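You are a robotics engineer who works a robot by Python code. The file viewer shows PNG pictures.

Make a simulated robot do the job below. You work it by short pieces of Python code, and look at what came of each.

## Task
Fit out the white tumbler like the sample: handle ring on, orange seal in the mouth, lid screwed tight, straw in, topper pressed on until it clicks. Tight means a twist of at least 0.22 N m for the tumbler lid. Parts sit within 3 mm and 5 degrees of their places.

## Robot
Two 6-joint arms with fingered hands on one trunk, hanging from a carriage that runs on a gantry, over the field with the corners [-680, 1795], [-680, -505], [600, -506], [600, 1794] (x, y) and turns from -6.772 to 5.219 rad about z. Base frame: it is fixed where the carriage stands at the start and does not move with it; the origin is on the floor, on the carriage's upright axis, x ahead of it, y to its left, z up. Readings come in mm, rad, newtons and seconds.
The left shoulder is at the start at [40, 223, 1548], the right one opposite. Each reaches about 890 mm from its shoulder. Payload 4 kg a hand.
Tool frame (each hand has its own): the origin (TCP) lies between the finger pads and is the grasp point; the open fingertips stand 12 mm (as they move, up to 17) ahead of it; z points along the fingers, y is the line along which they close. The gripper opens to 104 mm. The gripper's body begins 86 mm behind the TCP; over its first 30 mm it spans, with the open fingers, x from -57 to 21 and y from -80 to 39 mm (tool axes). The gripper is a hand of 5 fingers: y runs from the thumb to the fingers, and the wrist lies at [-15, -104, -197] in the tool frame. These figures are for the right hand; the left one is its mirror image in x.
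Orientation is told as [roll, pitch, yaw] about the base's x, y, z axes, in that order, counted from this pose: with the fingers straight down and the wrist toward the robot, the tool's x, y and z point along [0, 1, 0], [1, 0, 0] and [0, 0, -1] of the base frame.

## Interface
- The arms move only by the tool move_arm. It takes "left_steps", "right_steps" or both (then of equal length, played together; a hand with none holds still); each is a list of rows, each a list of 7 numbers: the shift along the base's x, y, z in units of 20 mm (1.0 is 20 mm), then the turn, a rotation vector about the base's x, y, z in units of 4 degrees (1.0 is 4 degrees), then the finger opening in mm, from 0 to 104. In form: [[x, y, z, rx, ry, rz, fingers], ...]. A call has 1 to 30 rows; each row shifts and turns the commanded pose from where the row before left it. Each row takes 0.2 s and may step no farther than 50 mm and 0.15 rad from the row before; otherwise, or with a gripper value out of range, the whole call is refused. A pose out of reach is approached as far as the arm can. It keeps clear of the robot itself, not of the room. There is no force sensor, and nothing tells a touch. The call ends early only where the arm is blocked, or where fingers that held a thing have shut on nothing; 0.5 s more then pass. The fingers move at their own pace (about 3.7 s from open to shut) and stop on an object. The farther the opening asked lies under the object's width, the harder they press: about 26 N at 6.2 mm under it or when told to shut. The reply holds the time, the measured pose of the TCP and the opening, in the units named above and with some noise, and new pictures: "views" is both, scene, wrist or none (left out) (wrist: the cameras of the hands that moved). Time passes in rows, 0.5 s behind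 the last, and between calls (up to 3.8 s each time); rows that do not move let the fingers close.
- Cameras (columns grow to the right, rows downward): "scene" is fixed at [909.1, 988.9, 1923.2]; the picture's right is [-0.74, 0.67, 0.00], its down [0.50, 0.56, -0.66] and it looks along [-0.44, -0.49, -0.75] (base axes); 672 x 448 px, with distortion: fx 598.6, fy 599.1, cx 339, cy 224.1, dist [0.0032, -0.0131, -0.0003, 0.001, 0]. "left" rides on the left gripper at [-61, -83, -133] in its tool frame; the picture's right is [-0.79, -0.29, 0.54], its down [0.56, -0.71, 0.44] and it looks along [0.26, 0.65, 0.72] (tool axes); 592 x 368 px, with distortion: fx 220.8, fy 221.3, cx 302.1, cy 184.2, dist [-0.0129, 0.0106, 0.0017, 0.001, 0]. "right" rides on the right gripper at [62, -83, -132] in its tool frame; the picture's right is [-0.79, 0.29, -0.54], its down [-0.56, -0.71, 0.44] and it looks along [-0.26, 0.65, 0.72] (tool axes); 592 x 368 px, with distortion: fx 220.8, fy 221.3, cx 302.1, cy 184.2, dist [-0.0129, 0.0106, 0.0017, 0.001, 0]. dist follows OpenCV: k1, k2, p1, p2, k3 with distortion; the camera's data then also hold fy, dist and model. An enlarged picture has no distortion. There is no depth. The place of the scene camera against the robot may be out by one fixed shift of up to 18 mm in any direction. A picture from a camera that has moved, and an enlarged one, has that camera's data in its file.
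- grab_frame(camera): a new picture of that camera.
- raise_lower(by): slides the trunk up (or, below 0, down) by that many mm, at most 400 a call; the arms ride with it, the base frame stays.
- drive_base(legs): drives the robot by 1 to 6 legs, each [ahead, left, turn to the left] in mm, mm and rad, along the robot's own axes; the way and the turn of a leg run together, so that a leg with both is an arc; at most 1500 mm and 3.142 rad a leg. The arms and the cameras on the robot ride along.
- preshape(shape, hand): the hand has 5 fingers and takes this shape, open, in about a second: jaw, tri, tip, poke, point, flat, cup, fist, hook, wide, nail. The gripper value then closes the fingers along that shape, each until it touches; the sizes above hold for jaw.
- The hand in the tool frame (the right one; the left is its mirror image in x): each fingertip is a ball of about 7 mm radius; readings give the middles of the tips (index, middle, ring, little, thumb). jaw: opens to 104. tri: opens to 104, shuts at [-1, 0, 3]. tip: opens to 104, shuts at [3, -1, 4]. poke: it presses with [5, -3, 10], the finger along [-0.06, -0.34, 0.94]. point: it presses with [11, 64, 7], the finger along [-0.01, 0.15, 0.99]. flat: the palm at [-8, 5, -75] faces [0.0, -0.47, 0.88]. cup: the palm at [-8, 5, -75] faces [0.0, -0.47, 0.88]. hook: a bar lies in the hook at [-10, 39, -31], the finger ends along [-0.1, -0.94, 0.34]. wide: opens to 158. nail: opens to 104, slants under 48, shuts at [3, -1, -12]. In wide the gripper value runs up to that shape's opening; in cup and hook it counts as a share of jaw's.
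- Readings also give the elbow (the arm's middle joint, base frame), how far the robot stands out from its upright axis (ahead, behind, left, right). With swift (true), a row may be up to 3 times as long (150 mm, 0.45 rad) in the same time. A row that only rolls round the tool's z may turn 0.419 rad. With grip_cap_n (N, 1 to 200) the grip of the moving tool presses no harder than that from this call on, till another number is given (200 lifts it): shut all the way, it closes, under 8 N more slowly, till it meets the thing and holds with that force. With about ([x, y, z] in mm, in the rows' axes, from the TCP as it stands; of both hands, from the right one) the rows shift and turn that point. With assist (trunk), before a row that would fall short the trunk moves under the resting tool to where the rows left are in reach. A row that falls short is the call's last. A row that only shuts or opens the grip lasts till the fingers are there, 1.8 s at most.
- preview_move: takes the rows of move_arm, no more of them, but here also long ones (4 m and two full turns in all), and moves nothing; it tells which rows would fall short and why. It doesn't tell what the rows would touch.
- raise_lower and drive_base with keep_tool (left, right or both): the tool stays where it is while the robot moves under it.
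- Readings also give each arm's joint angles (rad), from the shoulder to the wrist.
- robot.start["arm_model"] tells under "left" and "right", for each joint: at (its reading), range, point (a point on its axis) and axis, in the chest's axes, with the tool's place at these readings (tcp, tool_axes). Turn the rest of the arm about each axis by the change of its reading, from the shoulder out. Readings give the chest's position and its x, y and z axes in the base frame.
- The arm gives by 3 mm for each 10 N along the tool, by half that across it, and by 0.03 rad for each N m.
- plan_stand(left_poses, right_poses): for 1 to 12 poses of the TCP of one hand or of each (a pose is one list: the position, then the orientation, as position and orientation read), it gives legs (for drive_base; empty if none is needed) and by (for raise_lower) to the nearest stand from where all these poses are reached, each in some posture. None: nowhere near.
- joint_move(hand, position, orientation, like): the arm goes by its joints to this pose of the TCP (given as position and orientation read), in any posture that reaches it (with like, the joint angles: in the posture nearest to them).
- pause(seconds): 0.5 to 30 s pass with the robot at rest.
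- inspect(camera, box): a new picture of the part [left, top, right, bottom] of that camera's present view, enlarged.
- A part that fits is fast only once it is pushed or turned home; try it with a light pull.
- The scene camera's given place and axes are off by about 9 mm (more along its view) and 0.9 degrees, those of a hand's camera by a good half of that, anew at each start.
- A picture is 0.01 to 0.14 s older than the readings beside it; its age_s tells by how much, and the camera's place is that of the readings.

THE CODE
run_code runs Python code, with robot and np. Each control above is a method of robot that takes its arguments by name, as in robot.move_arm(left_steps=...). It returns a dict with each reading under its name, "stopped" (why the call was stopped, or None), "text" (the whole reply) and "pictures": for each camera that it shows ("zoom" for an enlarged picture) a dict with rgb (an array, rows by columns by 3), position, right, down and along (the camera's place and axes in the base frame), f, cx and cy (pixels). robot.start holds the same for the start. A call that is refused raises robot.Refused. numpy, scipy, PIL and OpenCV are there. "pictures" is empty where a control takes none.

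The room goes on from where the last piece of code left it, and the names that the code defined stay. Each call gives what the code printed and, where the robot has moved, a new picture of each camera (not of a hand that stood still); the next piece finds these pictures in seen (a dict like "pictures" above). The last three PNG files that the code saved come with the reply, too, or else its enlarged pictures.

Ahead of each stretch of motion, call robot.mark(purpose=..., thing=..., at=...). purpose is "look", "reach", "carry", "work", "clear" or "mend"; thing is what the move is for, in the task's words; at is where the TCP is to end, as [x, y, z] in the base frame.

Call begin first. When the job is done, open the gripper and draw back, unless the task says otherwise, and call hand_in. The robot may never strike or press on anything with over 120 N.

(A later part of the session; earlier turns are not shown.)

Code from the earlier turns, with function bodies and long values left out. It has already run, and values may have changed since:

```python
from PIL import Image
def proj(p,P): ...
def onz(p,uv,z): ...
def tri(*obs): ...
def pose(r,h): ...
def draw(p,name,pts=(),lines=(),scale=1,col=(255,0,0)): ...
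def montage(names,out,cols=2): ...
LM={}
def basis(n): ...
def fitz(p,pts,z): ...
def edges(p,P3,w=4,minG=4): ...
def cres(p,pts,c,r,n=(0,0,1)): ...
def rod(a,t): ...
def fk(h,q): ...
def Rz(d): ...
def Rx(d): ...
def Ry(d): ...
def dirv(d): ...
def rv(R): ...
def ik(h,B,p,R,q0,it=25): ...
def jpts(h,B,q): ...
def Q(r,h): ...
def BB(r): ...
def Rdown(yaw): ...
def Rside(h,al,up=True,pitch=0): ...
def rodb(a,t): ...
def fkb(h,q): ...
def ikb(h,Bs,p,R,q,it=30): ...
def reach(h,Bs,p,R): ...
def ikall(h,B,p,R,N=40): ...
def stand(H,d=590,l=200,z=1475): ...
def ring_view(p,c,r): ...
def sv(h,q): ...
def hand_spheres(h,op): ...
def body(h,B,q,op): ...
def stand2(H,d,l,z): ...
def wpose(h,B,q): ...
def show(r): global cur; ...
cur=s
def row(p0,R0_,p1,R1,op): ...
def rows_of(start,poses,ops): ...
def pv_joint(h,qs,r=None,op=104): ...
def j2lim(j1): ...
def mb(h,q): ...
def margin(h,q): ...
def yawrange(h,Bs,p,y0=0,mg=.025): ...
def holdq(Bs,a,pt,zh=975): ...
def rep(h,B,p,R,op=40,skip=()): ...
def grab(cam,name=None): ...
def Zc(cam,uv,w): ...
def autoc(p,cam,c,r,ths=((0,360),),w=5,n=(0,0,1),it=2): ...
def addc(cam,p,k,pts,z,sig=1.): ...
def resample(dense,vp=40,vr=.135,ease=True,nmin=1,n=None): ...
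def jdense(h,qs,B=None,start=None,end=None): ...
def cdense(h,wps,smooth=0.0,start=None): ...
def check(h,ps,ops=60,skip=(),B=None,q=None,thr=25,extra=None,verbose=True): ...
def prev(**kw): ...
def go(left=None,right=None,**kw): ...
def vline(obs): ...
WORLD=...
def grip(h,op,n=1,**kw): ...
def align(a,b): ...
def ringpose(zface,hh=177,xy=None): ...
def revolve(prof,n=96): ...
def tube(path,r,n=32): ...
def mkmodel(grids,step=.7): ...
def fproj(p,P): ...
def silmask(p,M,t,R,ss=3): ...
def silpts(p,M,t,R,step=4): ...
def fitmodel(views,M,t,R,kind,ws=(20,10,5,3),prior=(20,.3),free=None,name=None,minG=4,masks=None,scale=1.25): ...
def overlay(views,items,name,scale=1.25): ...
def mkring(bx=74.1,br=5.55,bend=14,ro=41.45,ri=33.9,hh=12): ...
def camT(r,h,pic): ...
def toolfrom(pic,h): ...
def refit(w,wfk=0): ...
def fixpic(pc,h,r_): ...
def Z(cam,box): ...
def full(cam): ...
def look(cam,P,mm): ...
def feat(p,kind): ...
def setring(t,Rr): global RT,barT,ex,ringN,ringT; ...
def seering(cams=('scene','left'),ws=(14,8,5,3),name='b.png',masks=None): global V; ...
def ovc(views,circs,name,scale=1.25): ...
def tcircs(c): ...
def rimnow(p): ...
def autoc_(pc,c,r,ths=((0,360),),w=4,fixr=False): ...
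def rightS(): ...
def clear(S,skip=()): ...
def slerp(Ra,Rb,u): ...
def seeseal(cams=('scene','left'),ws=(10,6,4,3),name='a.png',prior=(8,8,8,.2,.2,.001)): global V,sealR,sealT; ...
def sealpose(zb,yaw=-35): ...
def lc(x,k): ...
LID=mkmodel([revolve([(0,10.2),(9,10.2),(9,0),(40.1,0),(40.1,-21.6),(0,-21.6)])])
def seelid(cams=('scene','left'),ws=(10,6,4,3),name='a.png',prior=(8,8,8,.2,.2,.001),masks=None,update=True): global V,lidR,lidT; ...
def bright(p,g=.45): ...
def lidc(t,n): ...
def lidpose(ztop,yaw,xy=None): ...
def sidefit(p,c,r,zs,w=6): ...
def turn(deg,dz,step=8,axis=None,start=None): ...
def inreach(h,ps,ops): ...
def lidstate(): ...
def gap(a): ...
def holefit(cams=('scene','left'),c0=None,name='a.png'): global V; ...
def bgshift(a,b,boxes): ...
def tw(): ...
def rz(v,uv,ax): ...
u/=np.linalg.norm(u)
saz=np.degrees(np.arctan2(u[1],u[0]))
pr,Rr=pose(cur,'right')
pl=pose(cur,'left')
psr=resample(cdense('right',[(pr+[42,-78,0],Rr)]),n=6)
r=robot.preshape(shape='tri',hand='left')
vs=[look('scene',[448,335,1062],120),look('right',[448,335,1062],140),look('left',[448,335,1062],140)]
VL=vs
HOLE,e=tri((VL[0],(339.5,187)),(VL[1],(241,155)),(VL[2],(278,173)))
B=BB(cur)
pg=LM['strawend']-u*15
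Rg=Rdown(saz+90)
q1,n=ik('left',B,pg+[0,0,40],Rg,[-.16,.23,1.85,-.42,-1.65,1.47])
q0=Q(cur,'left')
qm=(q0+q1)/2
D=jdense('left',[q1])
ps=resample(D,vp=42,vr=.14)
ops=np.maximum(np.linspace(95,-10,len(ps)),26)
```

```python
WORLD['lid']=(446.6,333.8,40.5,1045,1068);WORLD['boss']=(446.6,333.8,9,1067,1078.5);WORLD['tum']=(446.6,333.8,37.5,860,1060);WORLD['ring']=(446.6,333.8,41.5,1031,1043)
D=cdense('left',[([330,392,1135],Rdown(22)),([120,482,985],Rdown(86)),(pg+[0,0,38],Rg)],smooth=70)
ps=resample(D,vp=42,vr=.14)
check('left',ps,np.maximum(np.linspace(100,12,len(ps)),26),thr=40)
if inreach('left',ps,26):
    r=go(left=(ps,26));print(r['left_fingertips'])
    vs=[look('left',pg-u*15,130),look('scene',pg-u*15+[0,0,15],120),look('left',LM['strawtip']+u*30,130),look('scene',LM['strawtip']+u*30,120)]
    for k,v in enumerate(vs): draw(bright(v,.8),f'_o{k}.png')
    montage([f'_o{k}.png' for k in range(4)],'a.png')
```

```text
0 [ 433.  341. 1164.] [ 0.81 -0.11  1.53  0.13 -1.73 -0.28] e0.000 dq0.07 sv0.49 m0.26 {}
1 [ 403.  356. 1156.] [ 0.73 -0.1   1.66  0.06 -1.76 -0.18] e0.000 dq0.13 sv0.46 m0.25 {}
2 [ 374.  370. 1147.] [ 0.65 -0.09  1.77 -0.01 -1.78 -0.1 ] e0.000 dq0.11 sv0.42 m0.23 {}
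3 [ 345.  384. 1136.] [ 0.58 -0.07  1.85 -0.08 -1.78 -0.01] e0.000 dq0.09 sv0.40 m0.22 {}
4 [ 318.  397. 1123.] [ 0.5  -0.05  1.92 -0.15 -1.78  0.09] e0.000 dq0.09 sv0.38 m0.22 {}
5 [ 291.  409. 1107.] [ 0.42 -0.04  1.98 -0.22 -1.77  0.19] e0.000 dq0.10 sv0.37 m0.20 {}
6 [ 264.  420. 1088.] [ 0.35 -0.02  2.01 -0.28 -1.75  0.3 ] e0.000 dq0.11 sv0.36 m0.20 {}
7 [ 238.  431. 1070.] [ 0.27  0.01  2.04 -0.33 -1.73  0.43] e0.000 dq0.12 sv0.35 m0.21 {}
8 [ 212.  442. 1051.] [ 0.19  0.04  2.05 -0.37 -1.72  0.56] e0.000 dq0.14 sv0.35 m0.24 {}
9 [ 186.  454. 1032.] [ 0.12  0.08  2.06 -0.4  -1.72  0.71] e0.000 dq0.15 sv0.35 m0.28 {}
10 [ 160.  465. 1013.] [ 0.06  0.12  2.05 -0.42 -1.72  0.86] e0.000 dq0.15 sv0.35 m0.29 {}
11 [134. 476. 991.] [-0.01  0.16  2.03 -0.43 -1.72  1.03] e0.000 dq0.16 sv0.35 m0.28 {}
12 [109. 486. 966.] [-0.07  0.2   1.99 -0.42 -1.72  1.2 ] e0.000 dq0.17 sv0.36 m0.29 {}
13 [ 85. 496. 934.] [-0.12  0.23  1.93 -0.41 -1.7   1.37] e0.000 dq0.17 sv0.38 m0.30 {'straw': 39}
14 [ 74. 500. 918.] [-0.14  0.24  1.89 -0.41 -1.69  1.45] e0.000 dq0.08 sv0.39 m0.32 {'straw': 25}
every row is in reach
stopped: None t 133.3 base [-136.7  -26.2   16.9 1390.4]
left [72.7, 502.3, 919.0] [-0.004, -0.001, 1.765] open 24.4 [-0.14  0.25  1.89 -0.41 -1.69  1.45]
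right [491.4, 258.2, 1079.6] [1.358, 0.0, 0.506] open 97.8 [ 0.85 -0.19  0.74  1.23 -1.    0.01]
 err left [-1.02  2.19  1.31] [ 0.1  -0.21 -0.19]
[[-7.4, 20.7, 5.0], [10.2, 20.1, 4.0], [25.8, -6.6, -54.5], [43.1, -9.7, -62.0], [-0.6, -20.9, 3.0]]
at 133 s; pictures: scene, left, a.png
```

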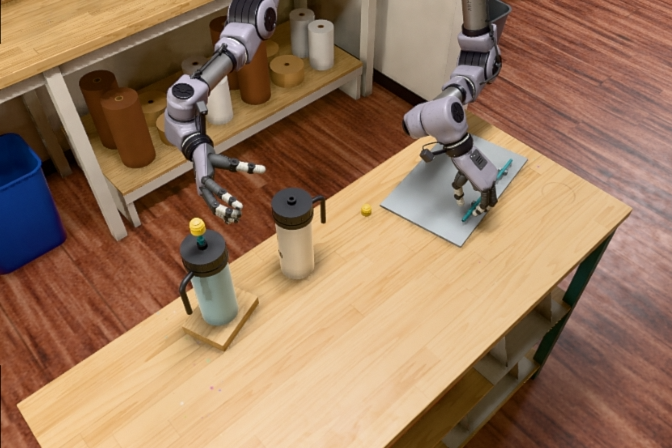

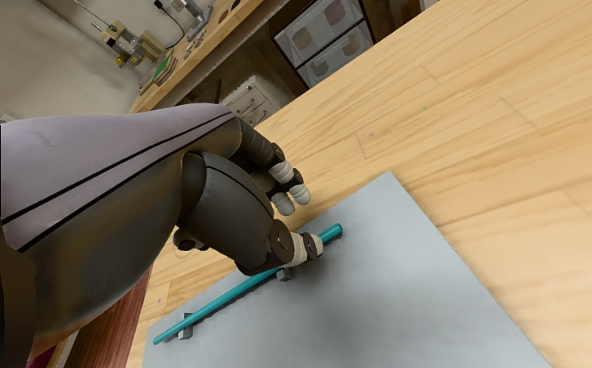

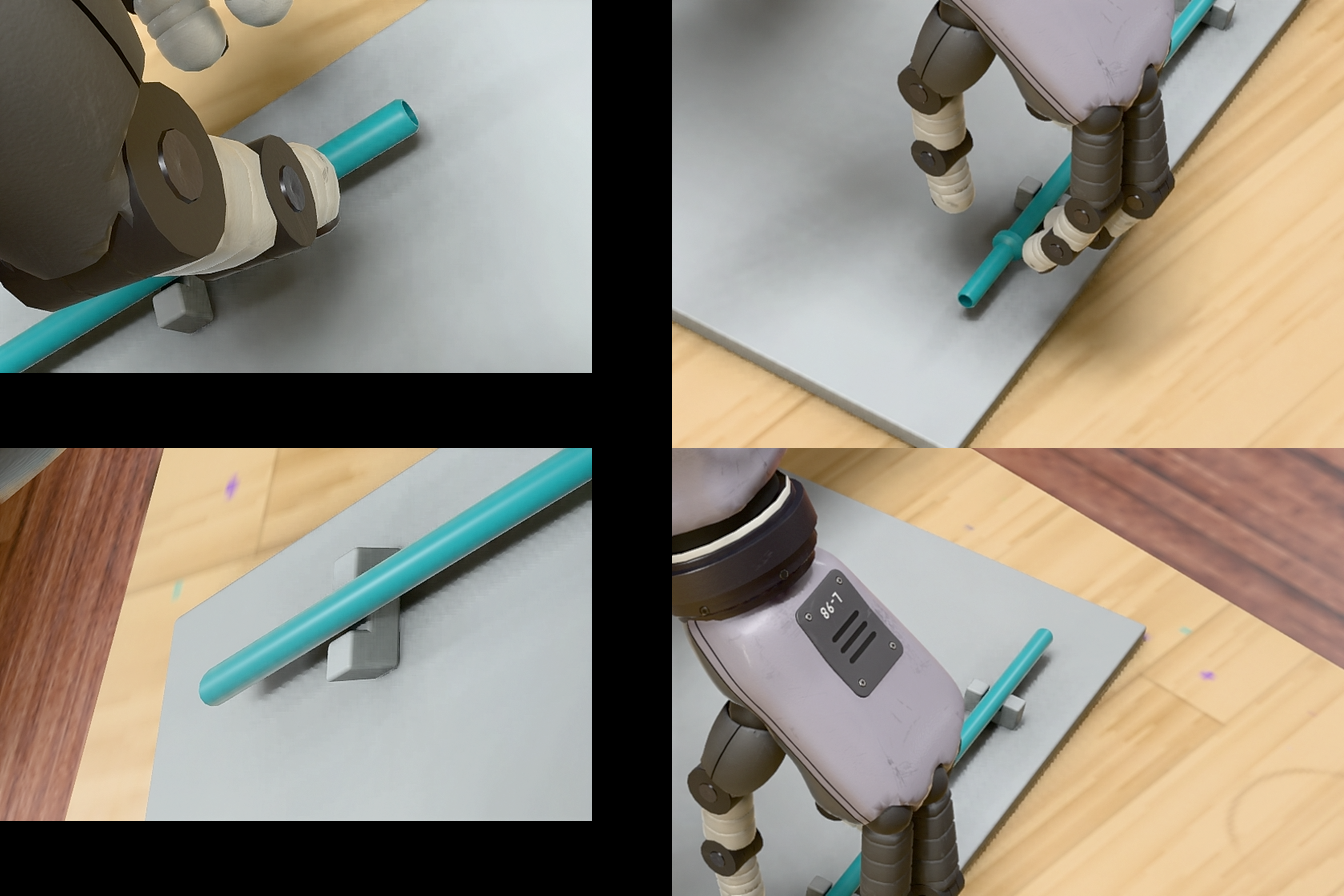

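```python
E,e1=tri((vs[0],(410,117)),(vs[1],(293,300)));T_,e2=tri((vs[2],(211,241)),(vs[3],(371,189)));print(E,e1,T_,e2,np.linalg.norm(E-T_))
u=E-T_;u[2]=0;u/=np.linalg.norm(u);saz=np.degrees(np.arctan2(u[1],u[0]));print(saz)
print(onz(vs[0],(410,117),879.7),onz(vs[2],(211,241),879.7))
pg=(E+LM['strawend'])/2-u*15.5;pg[2]+=2.3;Rg=Rdown(saz+90);print(pg)
if np.linalg.norm(E-LM['strawend'])<3:
    ps=resample(cdense('left',[(pg,Rg)]),n=4);r=go(left=(ps,26))
    vs=[look('left',pg,90),look('scene',pg-u*15+[0,0,15],120)]
    for k,v in enumerate(vs): draw(bright(v,.8),f'_o{k}.png',pts=proj(v,[pose(r,'left')[0]+pose(r,'left')[1]@np.array(t) for t in r['left_fingertips']]+[pose(r,'left')[0]+pose(r,'left')[1]@[x,0,3] for x in (-15,0,15,40)]))
    montage([f'_o{k}.png' for k in range(2)],'a.png')
```

```text
[ 88.36 503.21 879.85] [0.3, 0.3] [-158.83  453.52  881.14] [0.7, 0.7] 252.1331166049838
11.366817156592852
[ 88.04 503.44 879.7 ] [-162.79  453.44  879.7 ]
[ 73.2  500.08 882.08]
stopped: None t 134.5 base [-136.8  -26.2   16.9 1390.4]
left [73.5, 496.7, 881.6] [0.009, -0.002, 1.771] open 24.4 [-0.15  0.2   1.78 -0.45 -1.59  1.49]
right [491.2, 258.3, 1079.5] [1.358, 0.0, 0.506] open 97.8 [ 0.85 -0.19  0.74  1.23 -1.    0.01]
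 err left [ 0.3  -3.38 -0.48] [0.01 0.53 0.1 ]
at 134 s; pictures: scene, left, a.png
```

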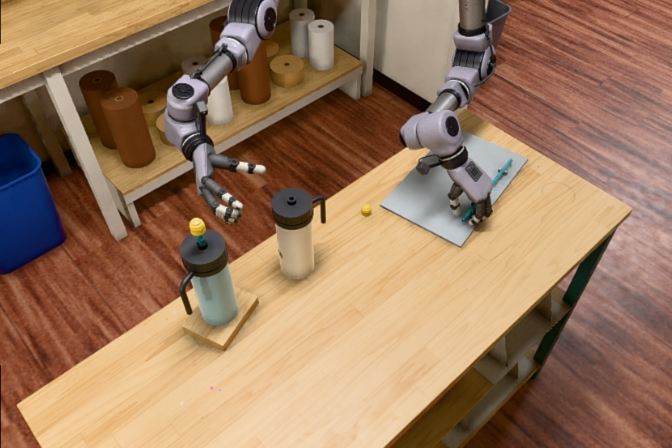

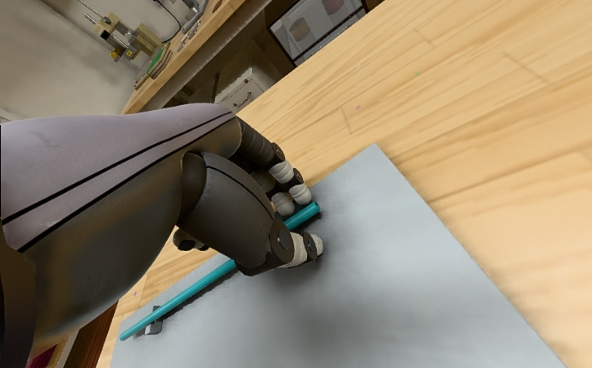

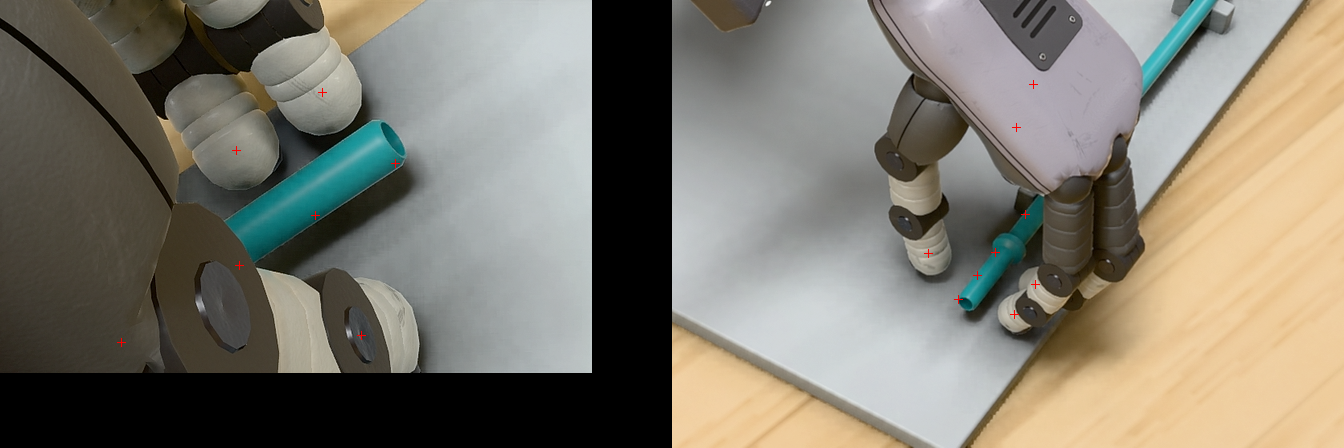

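```python
p,R=pose(cur,'left');r=go(left=([(p+2.7*dirv(saz+90)+[0,0,.3],Rg)],26))
r=grip('left',0,2)
def strawviews():
    p,R=pose(cur,'left');vs=[look('left',p,90),look('scene',p,120),look('left',p+R@[200,0,3],150),look('scene',p+R@[200,0,3],120)]
    for k,v in enumerate(vs): draw(bright(v,.8),f'_o{k}.png',pts=proj(v,[p+R@[x,0,3] for x in (-15,0,15,40,120,160,200,238)]))
    montage([f'_o{k}.png' for k in range(4)],'a.png');return vs
vs=strawviews()
```

```text
stopped: None t 135.0 base [-136.9  -26.    16.9 1390.4]
left [73.3, 501.1, 882.4] [-0.002, 0.0, 1.769] open 24.4 [-0.15  0.21  1.78 -0.43 -1.58  1.5 ]
right [491.0, 258.6, 1079.5] [1.36, 0.0, 0.507] open 97.8 [ 0.85 -0.19  0.74  1.23 -1.    0.01]
 err left [0.33 1.75 0.5 ] [ 0.02 -0.11 -0.01]
stopped: None t 136.9 base [-136.7  -26.2   16.9 1390.4]
left [73.6, 500.7, 882.4] [-0.002, 0.0, 1.771] open 0.0 [-0.15  0.21  1.79 -0.43 -1.58  1.5 ]
right [491.3, 258.3, 1079.6] [1.357, 0.001, 0.507] open 97.8 [ 0.85 -0.19  0.74  1.23 -1.    0.01]
[[-6.5, 5.9, 4.7], [10.2, 3.5, 2.4], [25.0, -6.6, -61.9], [41.5, -8.9, -67.7], [0.7, 1.5, -0.1]]
at 137 s; pictures: scene, left, a.png
```

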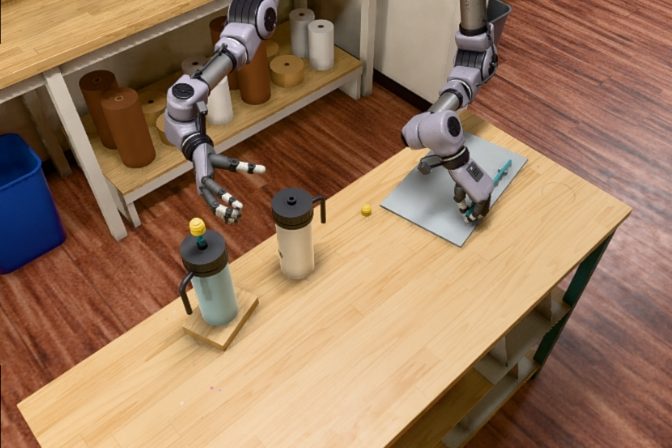

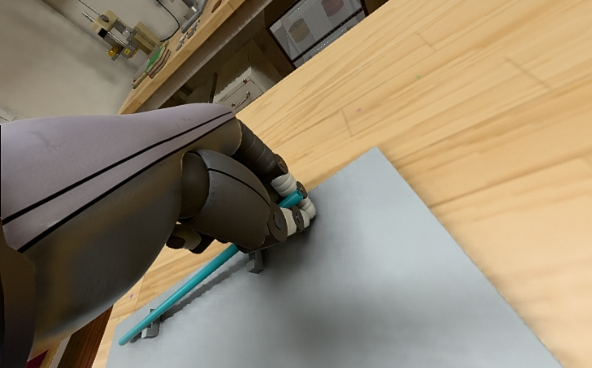

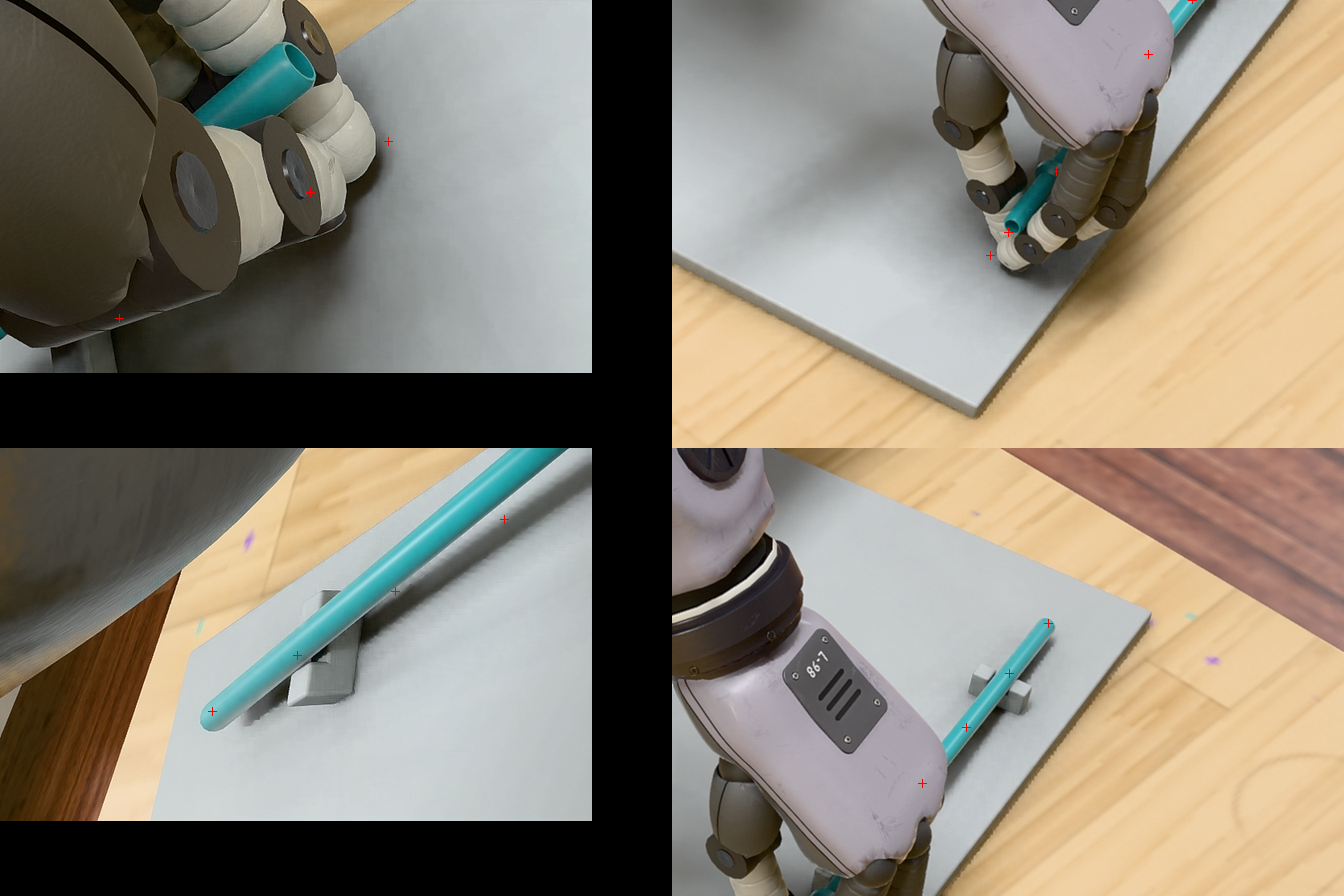

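```python
p,R=pose(cur,'left');E2,e=tri((vs[0],(296,62)),(vs[1],(340,226)));T2,e2=tri((vs[2],(211,268)),(vs[3],(373,178)));print(R.T@(E2-p),e,R.T@(T2-p),e2,E2,T2)
v3=look('right',p+[0,0,25],80)
for k,v in enumerate([look('left',p+[0,0,15],40),vs[1],v3]): 
    draw(bright(v,.55),f'_o{k}.png',scale=1.3)
im=Image.open('_o1.png').crop((330,150,600,380)).resize((810,690),Image.BICUBIC);im.save('_o1.png')
montage([f'_o{k}.png' for k in range(3)],'a.png')
```

```text
[-14.3    5.56 -17.57] [0.3, 0.3] [236.37  -1.04   2.81] [0.7, 0.7] [ 86.47 508.99 900.  ] [-157.83  452.68  879.11]
at 137 s; pictures: a.png
```

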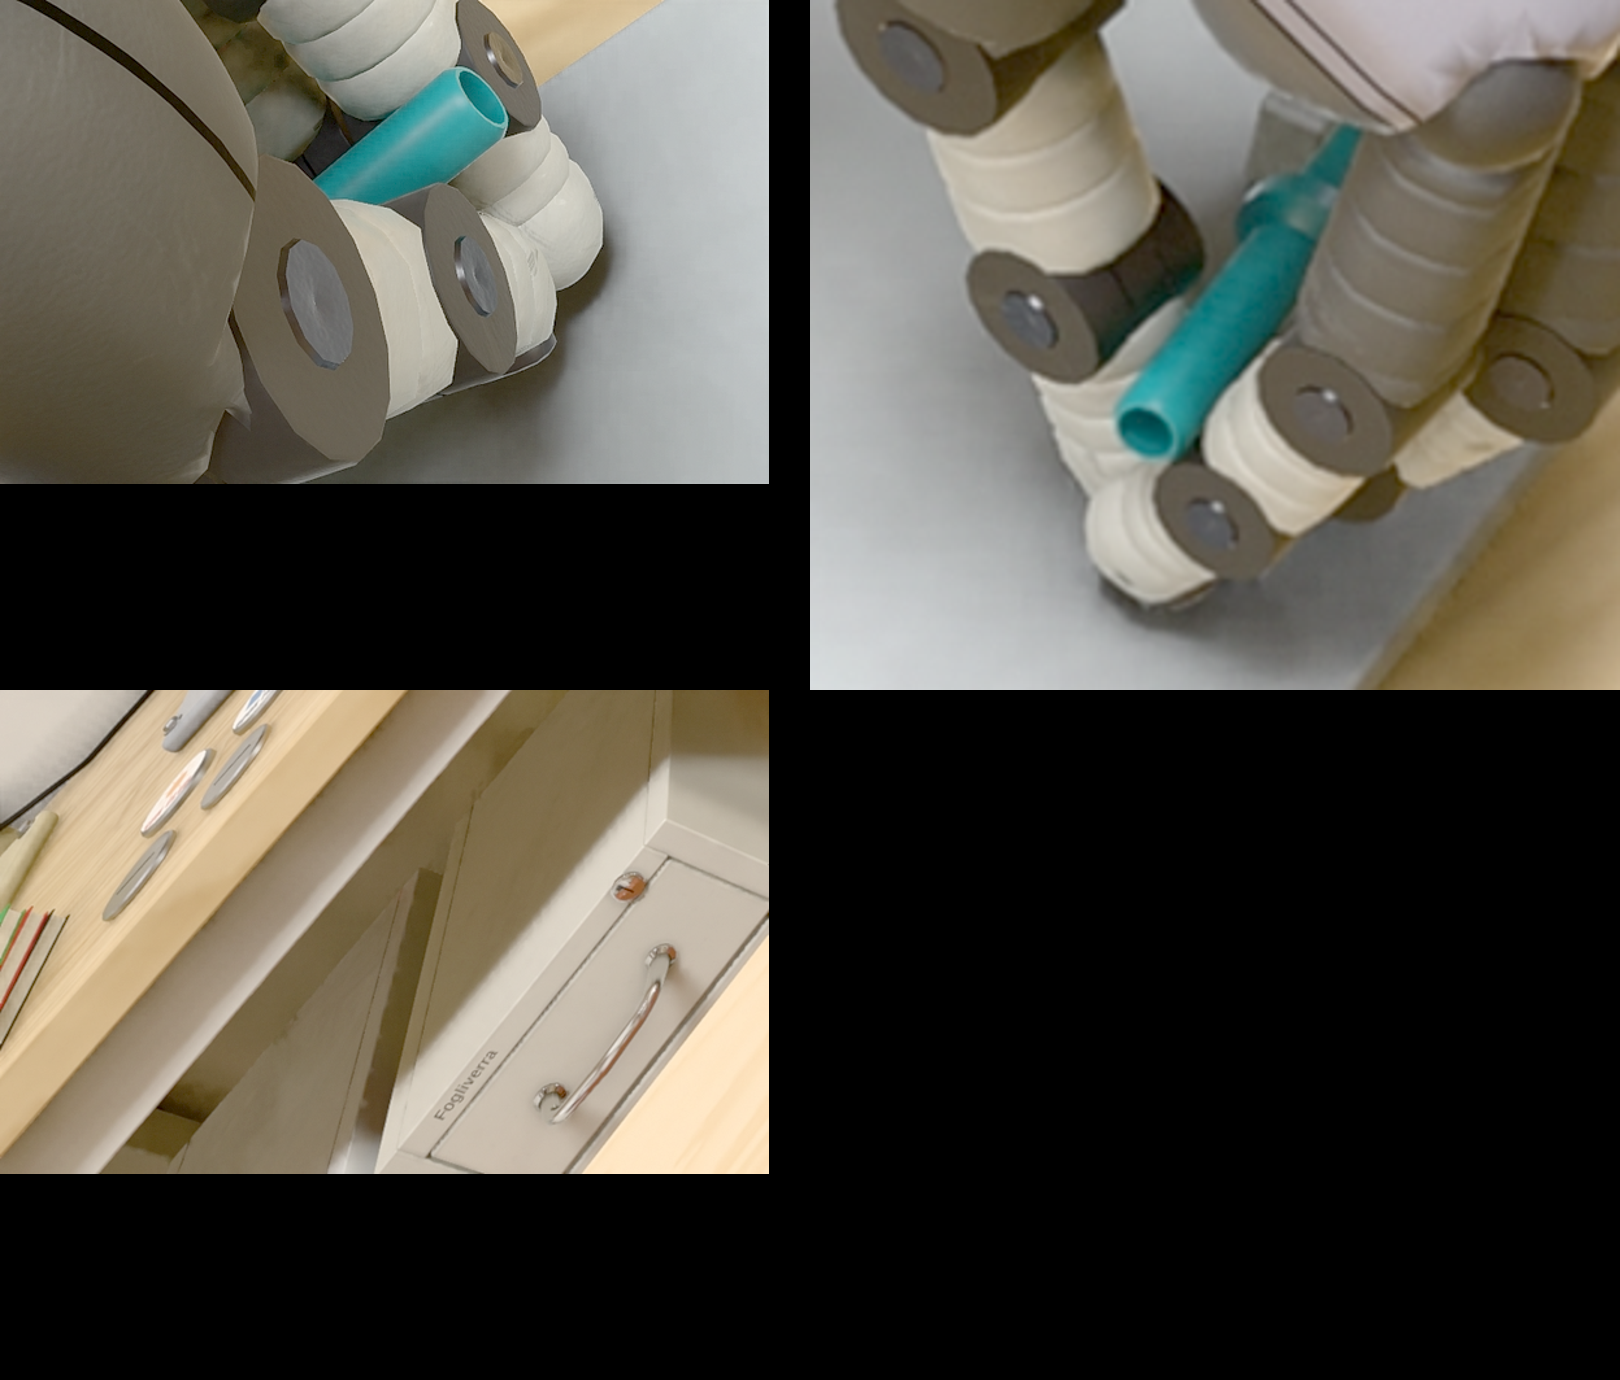

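```python
robot.mark(purpose='mend',thing='straw',at=[73,500,882])
r=grip('left',20,1);vs=strawviews()
```

```text
stopped: None t 138.2 base [-136.7  -26.2   16.9 1390.4]
left [73.6, 500.7, 882.4] [-0.002, 0.0, 1.771] open 19.8 [-0.15  0.21  1.79 -0.43 -1.58  1.5 ]
right [491.3, 258.3, 1079.6] [1.357, 0.001, 0.507] open 97.8 [ 0.85 -0.19  0.74  1.23 -1.    0.01]
[[-6.6, 17.1, 4.3], [9.6, 17.0, 4.8], [26.2, -7.0, -56.3], [42.6, -9.4, -61.8], [1.0, -18.1, 3.2]]
at 138 s; pictures: scene, left, a.png
```

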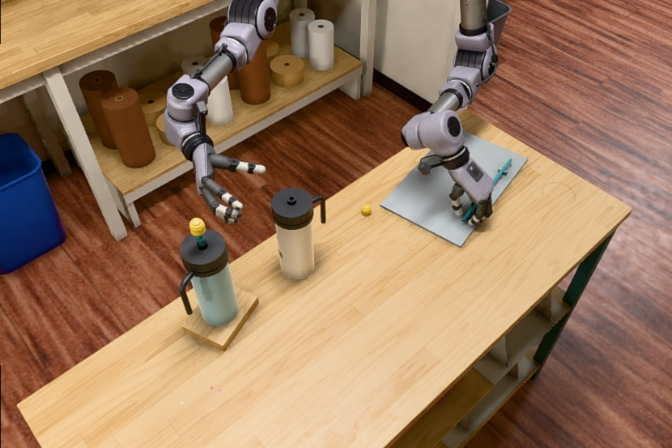

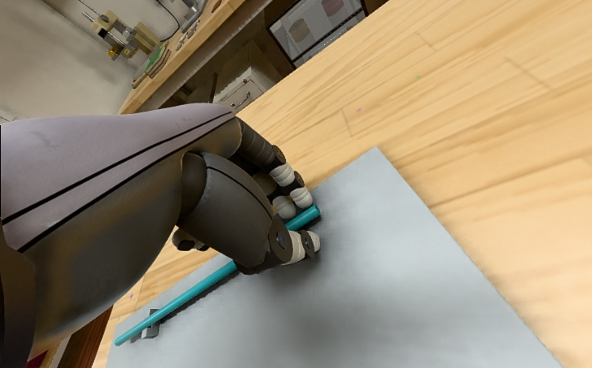

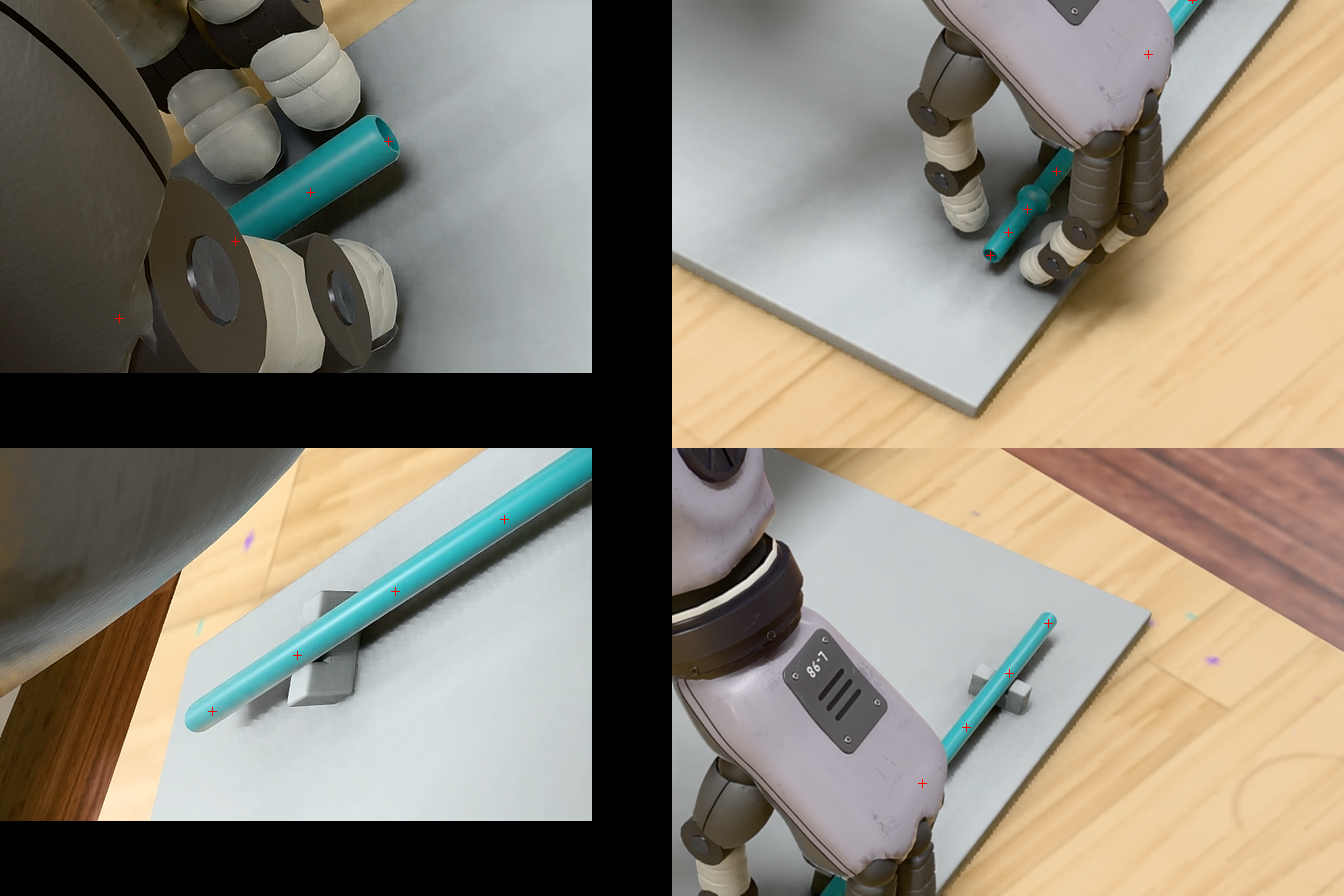

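```python
p,R=pose(cur,'left');E2,e=tri((vs[0],(386,137)),(vs[1],(318,256)));print(R.T@(E2-p),e,E2)
zt=(R.T@(E2-p))[2];dz=float(np.clip(3.9-zt,0,2));print(dz)
r=robot.move_arm(left_steps=[[0,0,dz/20,0,0,0,20],[0,0,0,0,0,0,0],[0,0,0,0,0,0,0]],grip_cap_n=5);show(r);print(r['left_fingertips'])
vs=strawviews()
```

```text
[-15.45   0.23   2.28] [0.3, 0.3] [ 88.7  504.   880.15]
1.6197427333248644
stopped: None t 140.0 base [-136.7  -26.1   16.9 1390.4]
left [73.1, 501.0, 882.6] [-0.002, 0.0, 1.769] open 1.3 [-0.15  0.21  1.79 -0.43 -1.59  1.5 ]
right [491.3, 258.4, 1079.6] [1.357, 0.001, 0.507] open 97.8 [ 0.85 -0.19  0.74  1.23 -1.    0.01]
[[-5.6, 7.2, 3.6], [10.3, 7.4, 4.0], [25.4, -6.7, -61.1], [42.7, -10.1, -67.2], [0.1, -10.3, 3.3]]
at 140 s; pictures: scene, left, a.png
```

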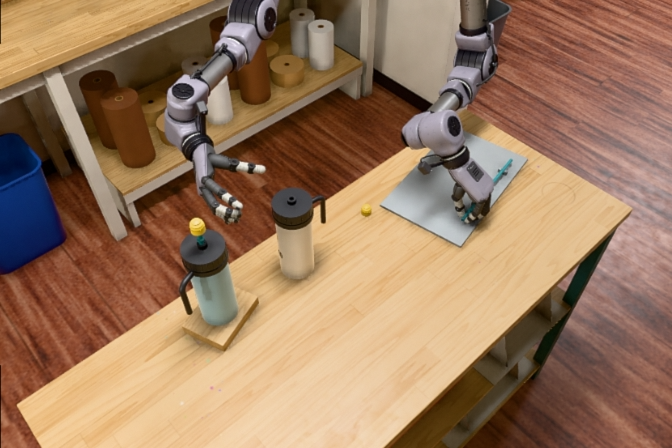

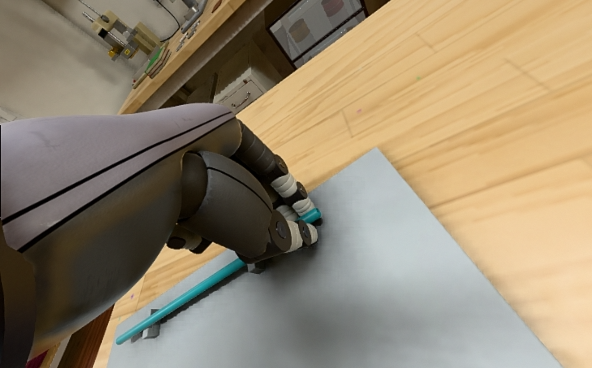

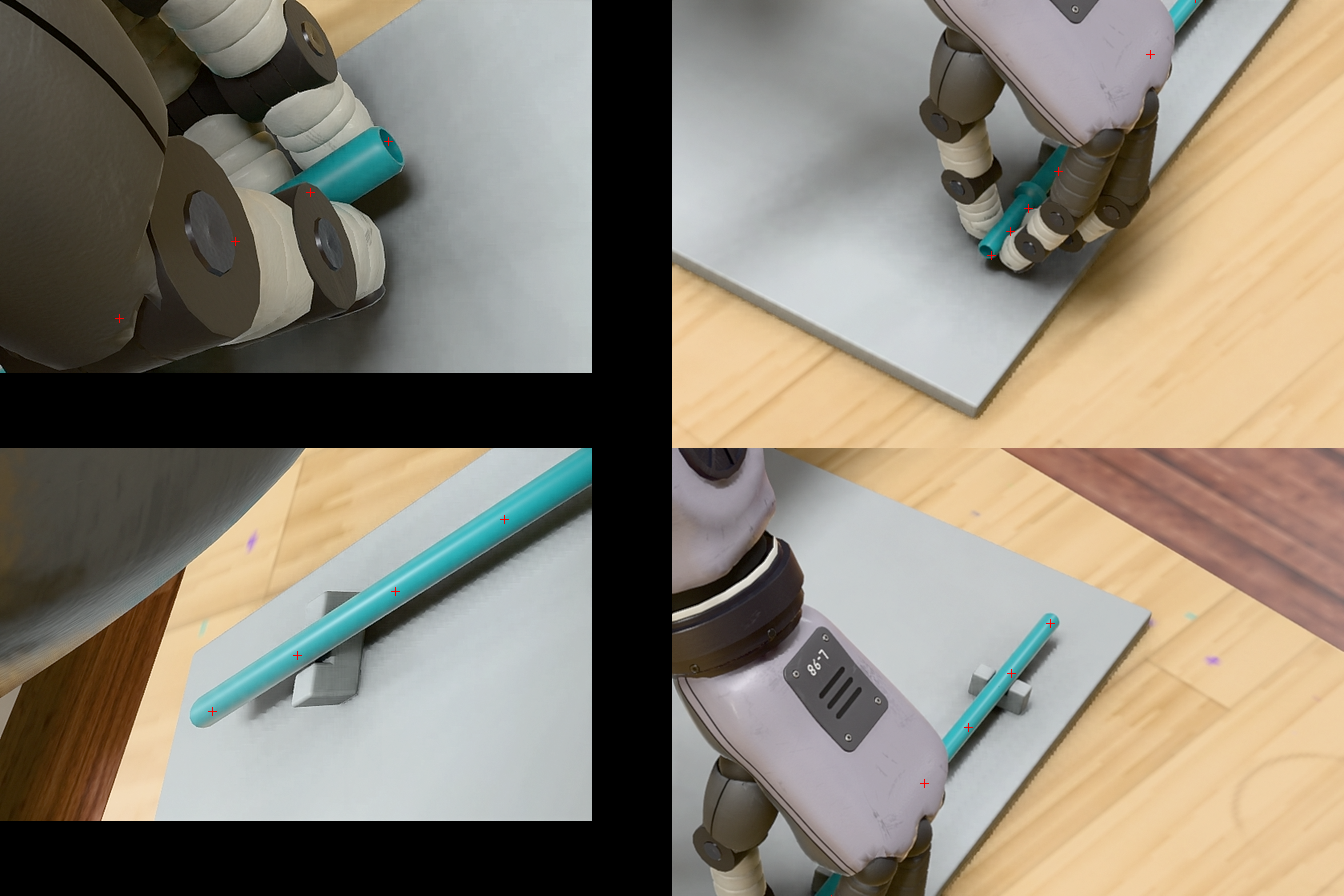

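```python
robot.mark(purpose='carry',thing='straw',at=[447,334,1125])
p,R=pose(cur,'left');Rs0=R.copy()
r=go(left=([(p+[0,0,z],R) for z in (4,11,18,22)],0));print(r['left_fingertips']);vs=strawviews()
```

```text
stopped: None t 141.2 base [-136.7  -26.2   16.9 1390.4]
left [74.0, 500.7, 904.9] [-0.004, 0.0, 1.769] open 1.4 [-0.15  0.23  1.85 -0.42 -1.65  1.47]
right [491.3, 258.4, 1079.6] [1.357, 0.001, 0.507] open 97.8 [ 0.85 -0.19  0.74  1.23 -1.    0.01]
 err left [ 0.9 -0.3  0.3] [ 0.02 -0.11 -0.  ]
[[-5.6, 7.2, 3.6], [10.3, 7.4, 4.0], [27.3, -4.9, -63.4], [43.1, -8.5, -69.3], [0.1, -10.3, 3.3]]
at 141 s; pictures: scene, left, a.png
```

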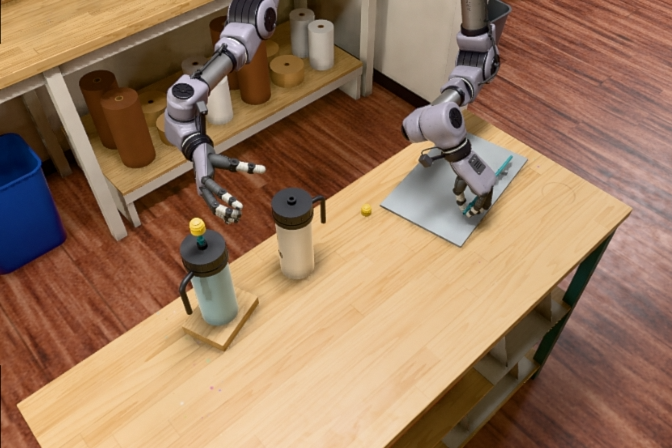

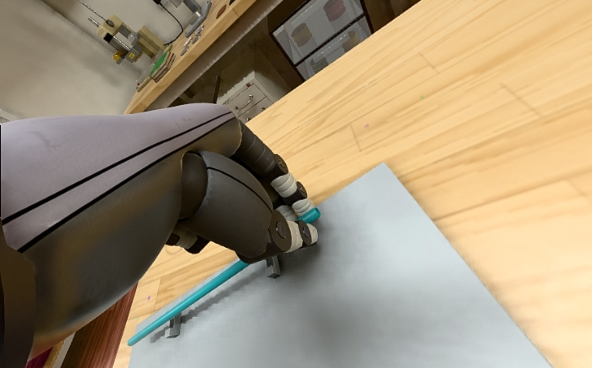

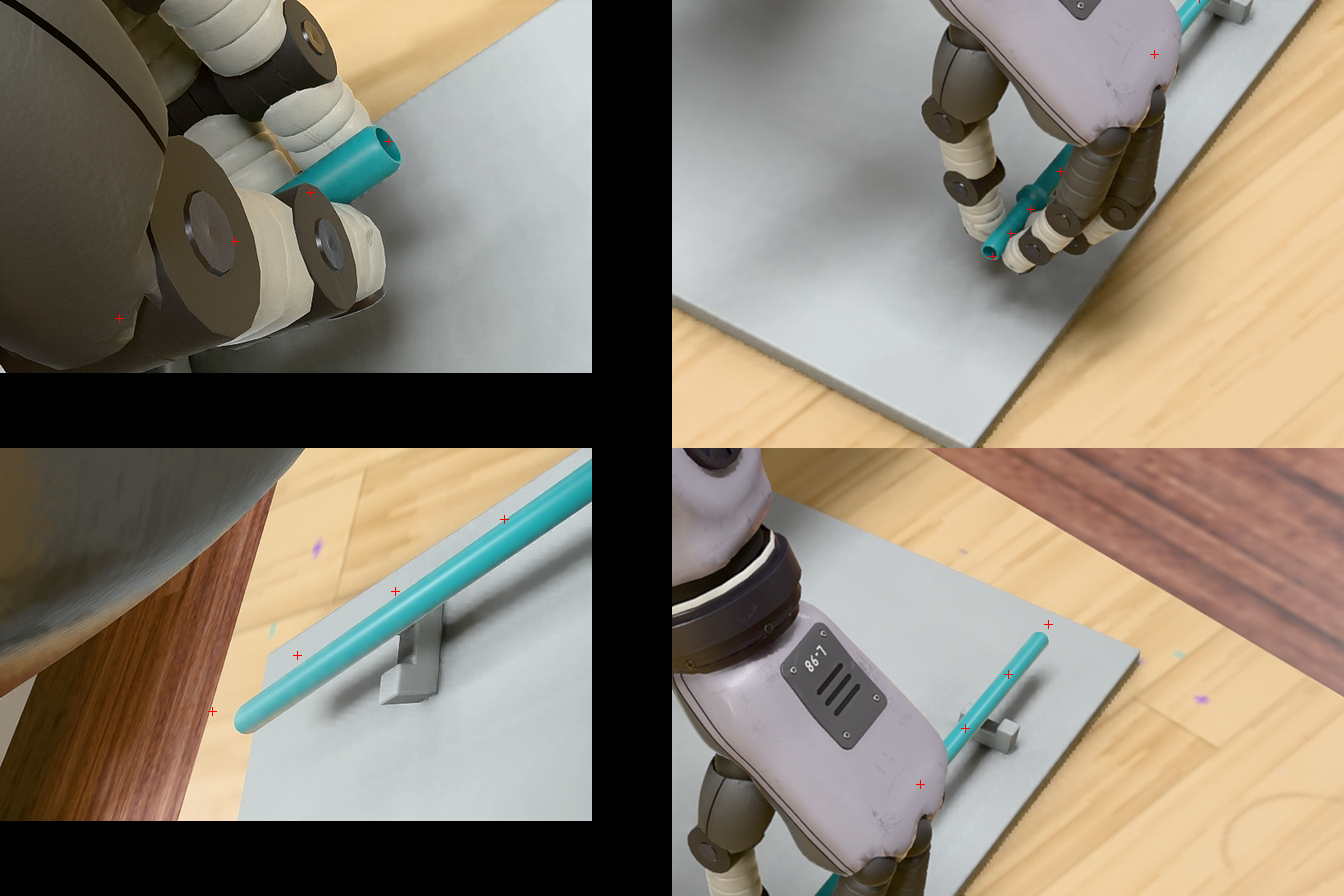

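```python
p,R=pose(cur,'left');E2,e=tri((vs[0],(388,144)),(vs[1],(317,251)));T2,e2=tri((vs[2],(245,271)),(vs[3],(367,192)));Et,Tt=R.T@(E2-p),R.T@(T2-p);print(Et,e,Tt,e2)
B=BB(cur);Rf=Rside('left',-55,True,4);pf=HOLE+[0,0,238+28]-Rf@[0,-1.5,3]
qf,n=ik('left',B,pf,Rf,[.57,.18,1.9,.85,-1,1.2]);print(qf,n)
SX=np.array([[x,-1.5,3+x*.08,5] for x in np.linspace(20,240,12)])
ps=resample(jdense('left',[qf]),vp=40,vr=.125);ps[-1]=(pf,Rf)
check('left',ps,5,skip=('straw',),thr=70,extra=SX)
print(np.array([pp+RR@[238,0,20] for pp,RR in ps]).round())
```

```text
[-15.56  -1.84   0.66] [0.0, 0.0] [237.18  -2.07  11.48] [0.6, 0.6]
[ 0.62  0.22  1.88  0.88 -1.06  1.19] 1.14017410188787e-05
0 [ 93. 498. 908.] [-0.12  0.24  1.85 -0.37 -1.63  1.46] e0.000 dq0.05 sv0.40 m0.38 {'table': 10}
1 [130. 493. 915.] [-0.07  0.24  1.86 -0.28 -1.59  1.44] e0.000 dq0.09 sv0.40 m0.42 {'table': -1}
2 [166. 486. 927.] [-0.02  0.23  1.86 -0.2  -1.55  1.43] e0.000 dq0.08 sv0.40 m0.43 {'table': -5}
3 [200. 478. 942.] [ 0.03  0.23  1.86 -0.12 -1.52  1.41] e0.000 dq0.08 sv0.40 m0.43 {'table': -5}
4 [233. 470. 959.] [ 0.08  0.23  1.86 -0.04 -1.48  1.39] e0.000 dq0.08 sv0.41 m0.43 {'table': -5}
5 [264. 461. 980.] [ 0.12  0.23  1.86  0.04 -1.44  1.37] e0.000 dq0.08 sv0.41 m0.43 {'table': -5}
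6 [ 293.  452. 1003.] [ 0.17  0.23  1.86  0.12 -1.41  1.36] e0.000 dq0.08 sv0.41 m0.43 {'table': -5}
7 [ 320.  442. 1029.] [ 0.21  0.23  1.87  0.19 -1.37  1.34] e0.000 dq0.08 sv0.41 m0.43 {'table': 1}
8 [ 345.  432. 1056.] [ 0.26  0.23  1.87  0.27 -1.34  1.32] e0.000 dq0.07 sv0.42 m0.43 {'table': 13}
9 [ 367.  421. 1086.] [ 0.3   0.23  1.87  0.34 -1.31  1.31] e0.000 dq0.07 sv0.42 m0.43 {'table': 29, 'lid': 66}
10 [ 386.  410. 1117.] [ 0.35  0.23  1.87  0.41 -1.27  1.29] e0.000 dq0.07 sv0.42 m0.44 {'table': 48, 'tum': 70, 'bar': 67, 'arm': 69, 'lid': 63}
11 [ 403.  399. 1149.] [ 0.39  0.23  1.87  0.49 -1.24  1.28] e0.000 dq0.07 sv0.42 m0.45 {'table': 70, 'tum': 63, 'ring': 66, 'bar': 57, 'arm': 59, 'lid': 57}
12 [ 417.  388. 1183.] [ 0.43  0.23  1.87  0.56 -1.21  1.26] e0.000 dq0.07 sv0.41 m0.47 {'tum': 53, 'ring': 54, 'bar': 45, 'arm': 46, 'lid': 47}
13 [ 428.  376. 1218.] [ 0.47  0.23  1.88  0.63 -1.18  1.25] e0.000 dq0.07 sv0.40 m0.49 {'tum': 38, 'ring': 39, 'bar': 33, 'arm': 31, 'lid': 33, 'boss': 60}
14 [ 437.  365. 1254.] [ 0.52  0.22  1.88  0.7  -1.14  1.23] e0.000 dq0.07 sv0.40 m0.50 {'tum': 19, 'ring': 19, 'bar': 24, 'arm': 16, 'lid': 15, 'boss': 44}
15 [ 443.  354. 1290.] [ 0.56  0.22  1.88  0.77 -1.11  1.22] e0.000 dq0.07 sv0.39 m0.52 {'tum': -3, 'ring': 3, 'bar': 33, 'arm': 12, 'lid': -5, 'boss': 23}
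16 [ 446.  343. 1326.] [ 0.6   0.22  1.88  0.84 -1.08  1.2 ] e0.000 dq0.07 sv0.38 m0.53 {'tum': 21, 'ring': 38, 'bar': 66, 'arm': 48, 'lid': 13, 'boss': 2}
17 [ 446.  337. 1345.] [ 0.62  0.22  1.88  0.88 -1.06  1.19] e0.000 dq0.04 sv0.37 m0.54 {'tum': 39, 'ring': 56, 'arm': 69, 'lid': 31, 'boss': 20}
[[-141.  457.  877.]
 [-102.  461.  866.]
 [ -62.  463.  858.]
 [ -21.  464.  853.]
 [  20.  463.  852.]
 [  61.  460.  854.]
 [ 102.  456.  860.]
 [ 143.  450.  869.]
 [ 183.  443.  881.]
 [ 222.  434.  896.]
 [ 259.  425.  915.]
 [ 294.  414.  937.]
 [ 328.  402.  962.]
 [ 359.  388.  990.]
 [ 388.  374. 1020.]
 [ 414.  359. 1053.]
 [ 438.  343. 1088.]
 [ 448.  334. 1106.]]
at 141 s; pictures: none, as the robot has not moved
```

```python
q0=Q(cur,'left');Rm=lambda t:wpose('left',B,q0+(qf-q0)*t)[1]
D=cdense('left',[([135,497,1020],Rm(.24)),([265,465,1200],Rm(.62)),([390,390,1342],Rm(.92)),(pf,Rf)],smooth=60)
ps=resample(D,vp=40,vr=.125);ps[-1]=(pf,Rf)
check('left',ps,5,skip=('straw',),thr=70,extra=SX)
print(np.array([pp+RR@[238,0,20] for pp,RR in ps]).round().tolist());print(inreach('left',ps,0))
```

```text
0 [ 83. 500. 921.] [-0.15  0.27  1.92 -0.34 -1.67  1.47] e0.000 dq0.08 sv0.37 m0.34 {'table': 23}
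1 [100. 499. 954.] [-0.15  0.36  2.04 -0.17 -1.7   1.49] e0.000 dq0.17 sv0.31 m0.31 {'table': 36}
2 [118. 498. 988.] [-0.15  0.48  2.13  0.02 -1.7   1.55] e0.000 dq0.19 sv0.25 m0.31 {'table': 48}
3 [ 138.  495. 1020.] [-0.16  0.62  2.21  0.2  -1.66  1.65] e0.000 dq0.19 sv0.19 m0.30 {'table': 60}
4 [ 159.  491. 1053.] [-0.17  0.77  2.26  0.37 -1.56  1.77] e0.000 dq0.17 sv0.15 m0.25 {}
5 [ 182.  485. 1085.] [-0.17  0.91  2.29  0.51 -1.42  1.86] e0.000 dq0.14 sv0.12 m0.22 {}
6 [ 205.  480. 1117.] [-0.17  1.03  2.3   0.61 -1.26  1.93] e0.000 dq0.16 sv0.09 m0.22 {}
7 [ 228.  474. 1149.] [-0.14  1.11  2.28  0.69 -1.12  1.95] e0.000 dq0.14 sv0.08 m0.23 {}
8 [ 251.  467. 1180.] [-0.05  1.09  2.26  0.76 -1.06  1.89] e0.000 dq0.09 sv0.10 m0.25 {}
9 [ 275.  457. 1210.] [ 0.07  0.99  2.23  0.82 -1.07  1.79] e0.000 dq0.12 sv0.15 m0.28 {}
10 [ 300.  444. 1239.] [ 0.19  0.88  2.2   0.86 -1.1   1.7 ] e0.000 dq0.12 sv0.20 m0.31 {}
11 [ 324.  430. 1267.] [ 0.3   0.76  2.17  0.88 -1.13  1.61] e0.000 dq0.12 sv0.25 m0.35 {}
12 [ 348.  415. 1295.] [ 0.4   0.65  2.12  0.9  -1.14  1.53] e0.000 dq0.11 sv0.30 m0.39 {}
13 [ 374.  398. 1320.] [ 0.48  0.54  2.06  0.91 -1.13  1.44] e0.000 dq0.11 sv0.34 m0.45 {}
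14 [ 403.  376. 1337.] [ 0.56  0.41  1.99  0.9  -1.12  1.35] e0.000 dq0.13 sv0.37 m0.52 {'tum': 51, 'ring': 61, 'bar': 58, 'arm': 57, 'lid': 44, 'boss': 68}
15 [ 432.  351. 1344.] [ 0.6   0.28  1.92  0.88 -1.08  1.25] e0.000 dq0.13 sv0.37 m0.59 {'tum': 38, 'ring': 55, 'arm': 59, 'lid': 30, 'boss': 24}
16 [ 446.  337. 1345.] [ 0.62  0.22  1.88  0.88 -1.06  1.19] e0.000 dq0.06 sv0.37 m0.54 {'tum': 39, 'ring': 56, 'arm': 69, 'lid': 31, 'boss': 20}
[[-150.0, 459.0, 890.0], [-131.0, 469.0, 903.0], [-109.0, 477.0, 915.0], [-82.0, 483.0, 927.0], [-51.0, 486.0, 939.0], [-15.0, 488.0, 950.0], [23.0, 488.0, 963.0], [63.0, 486.0, 977.0], [105.0, 481.0, 992.0], [149.0, 472.0, 1008.0], [193.0, 459.0, 1026.0], [238.0, 443.0, 1044.0], [284.0, 426.0, 1065.0], [331.0, 406.0, 1085.0], [380.0, 380.0, 1099.0], [426.0, 350.0, 1105.0], [448.0, 334.0, 1106.0]]
every row is in reach
True
at 141 s; pictures: scene
```

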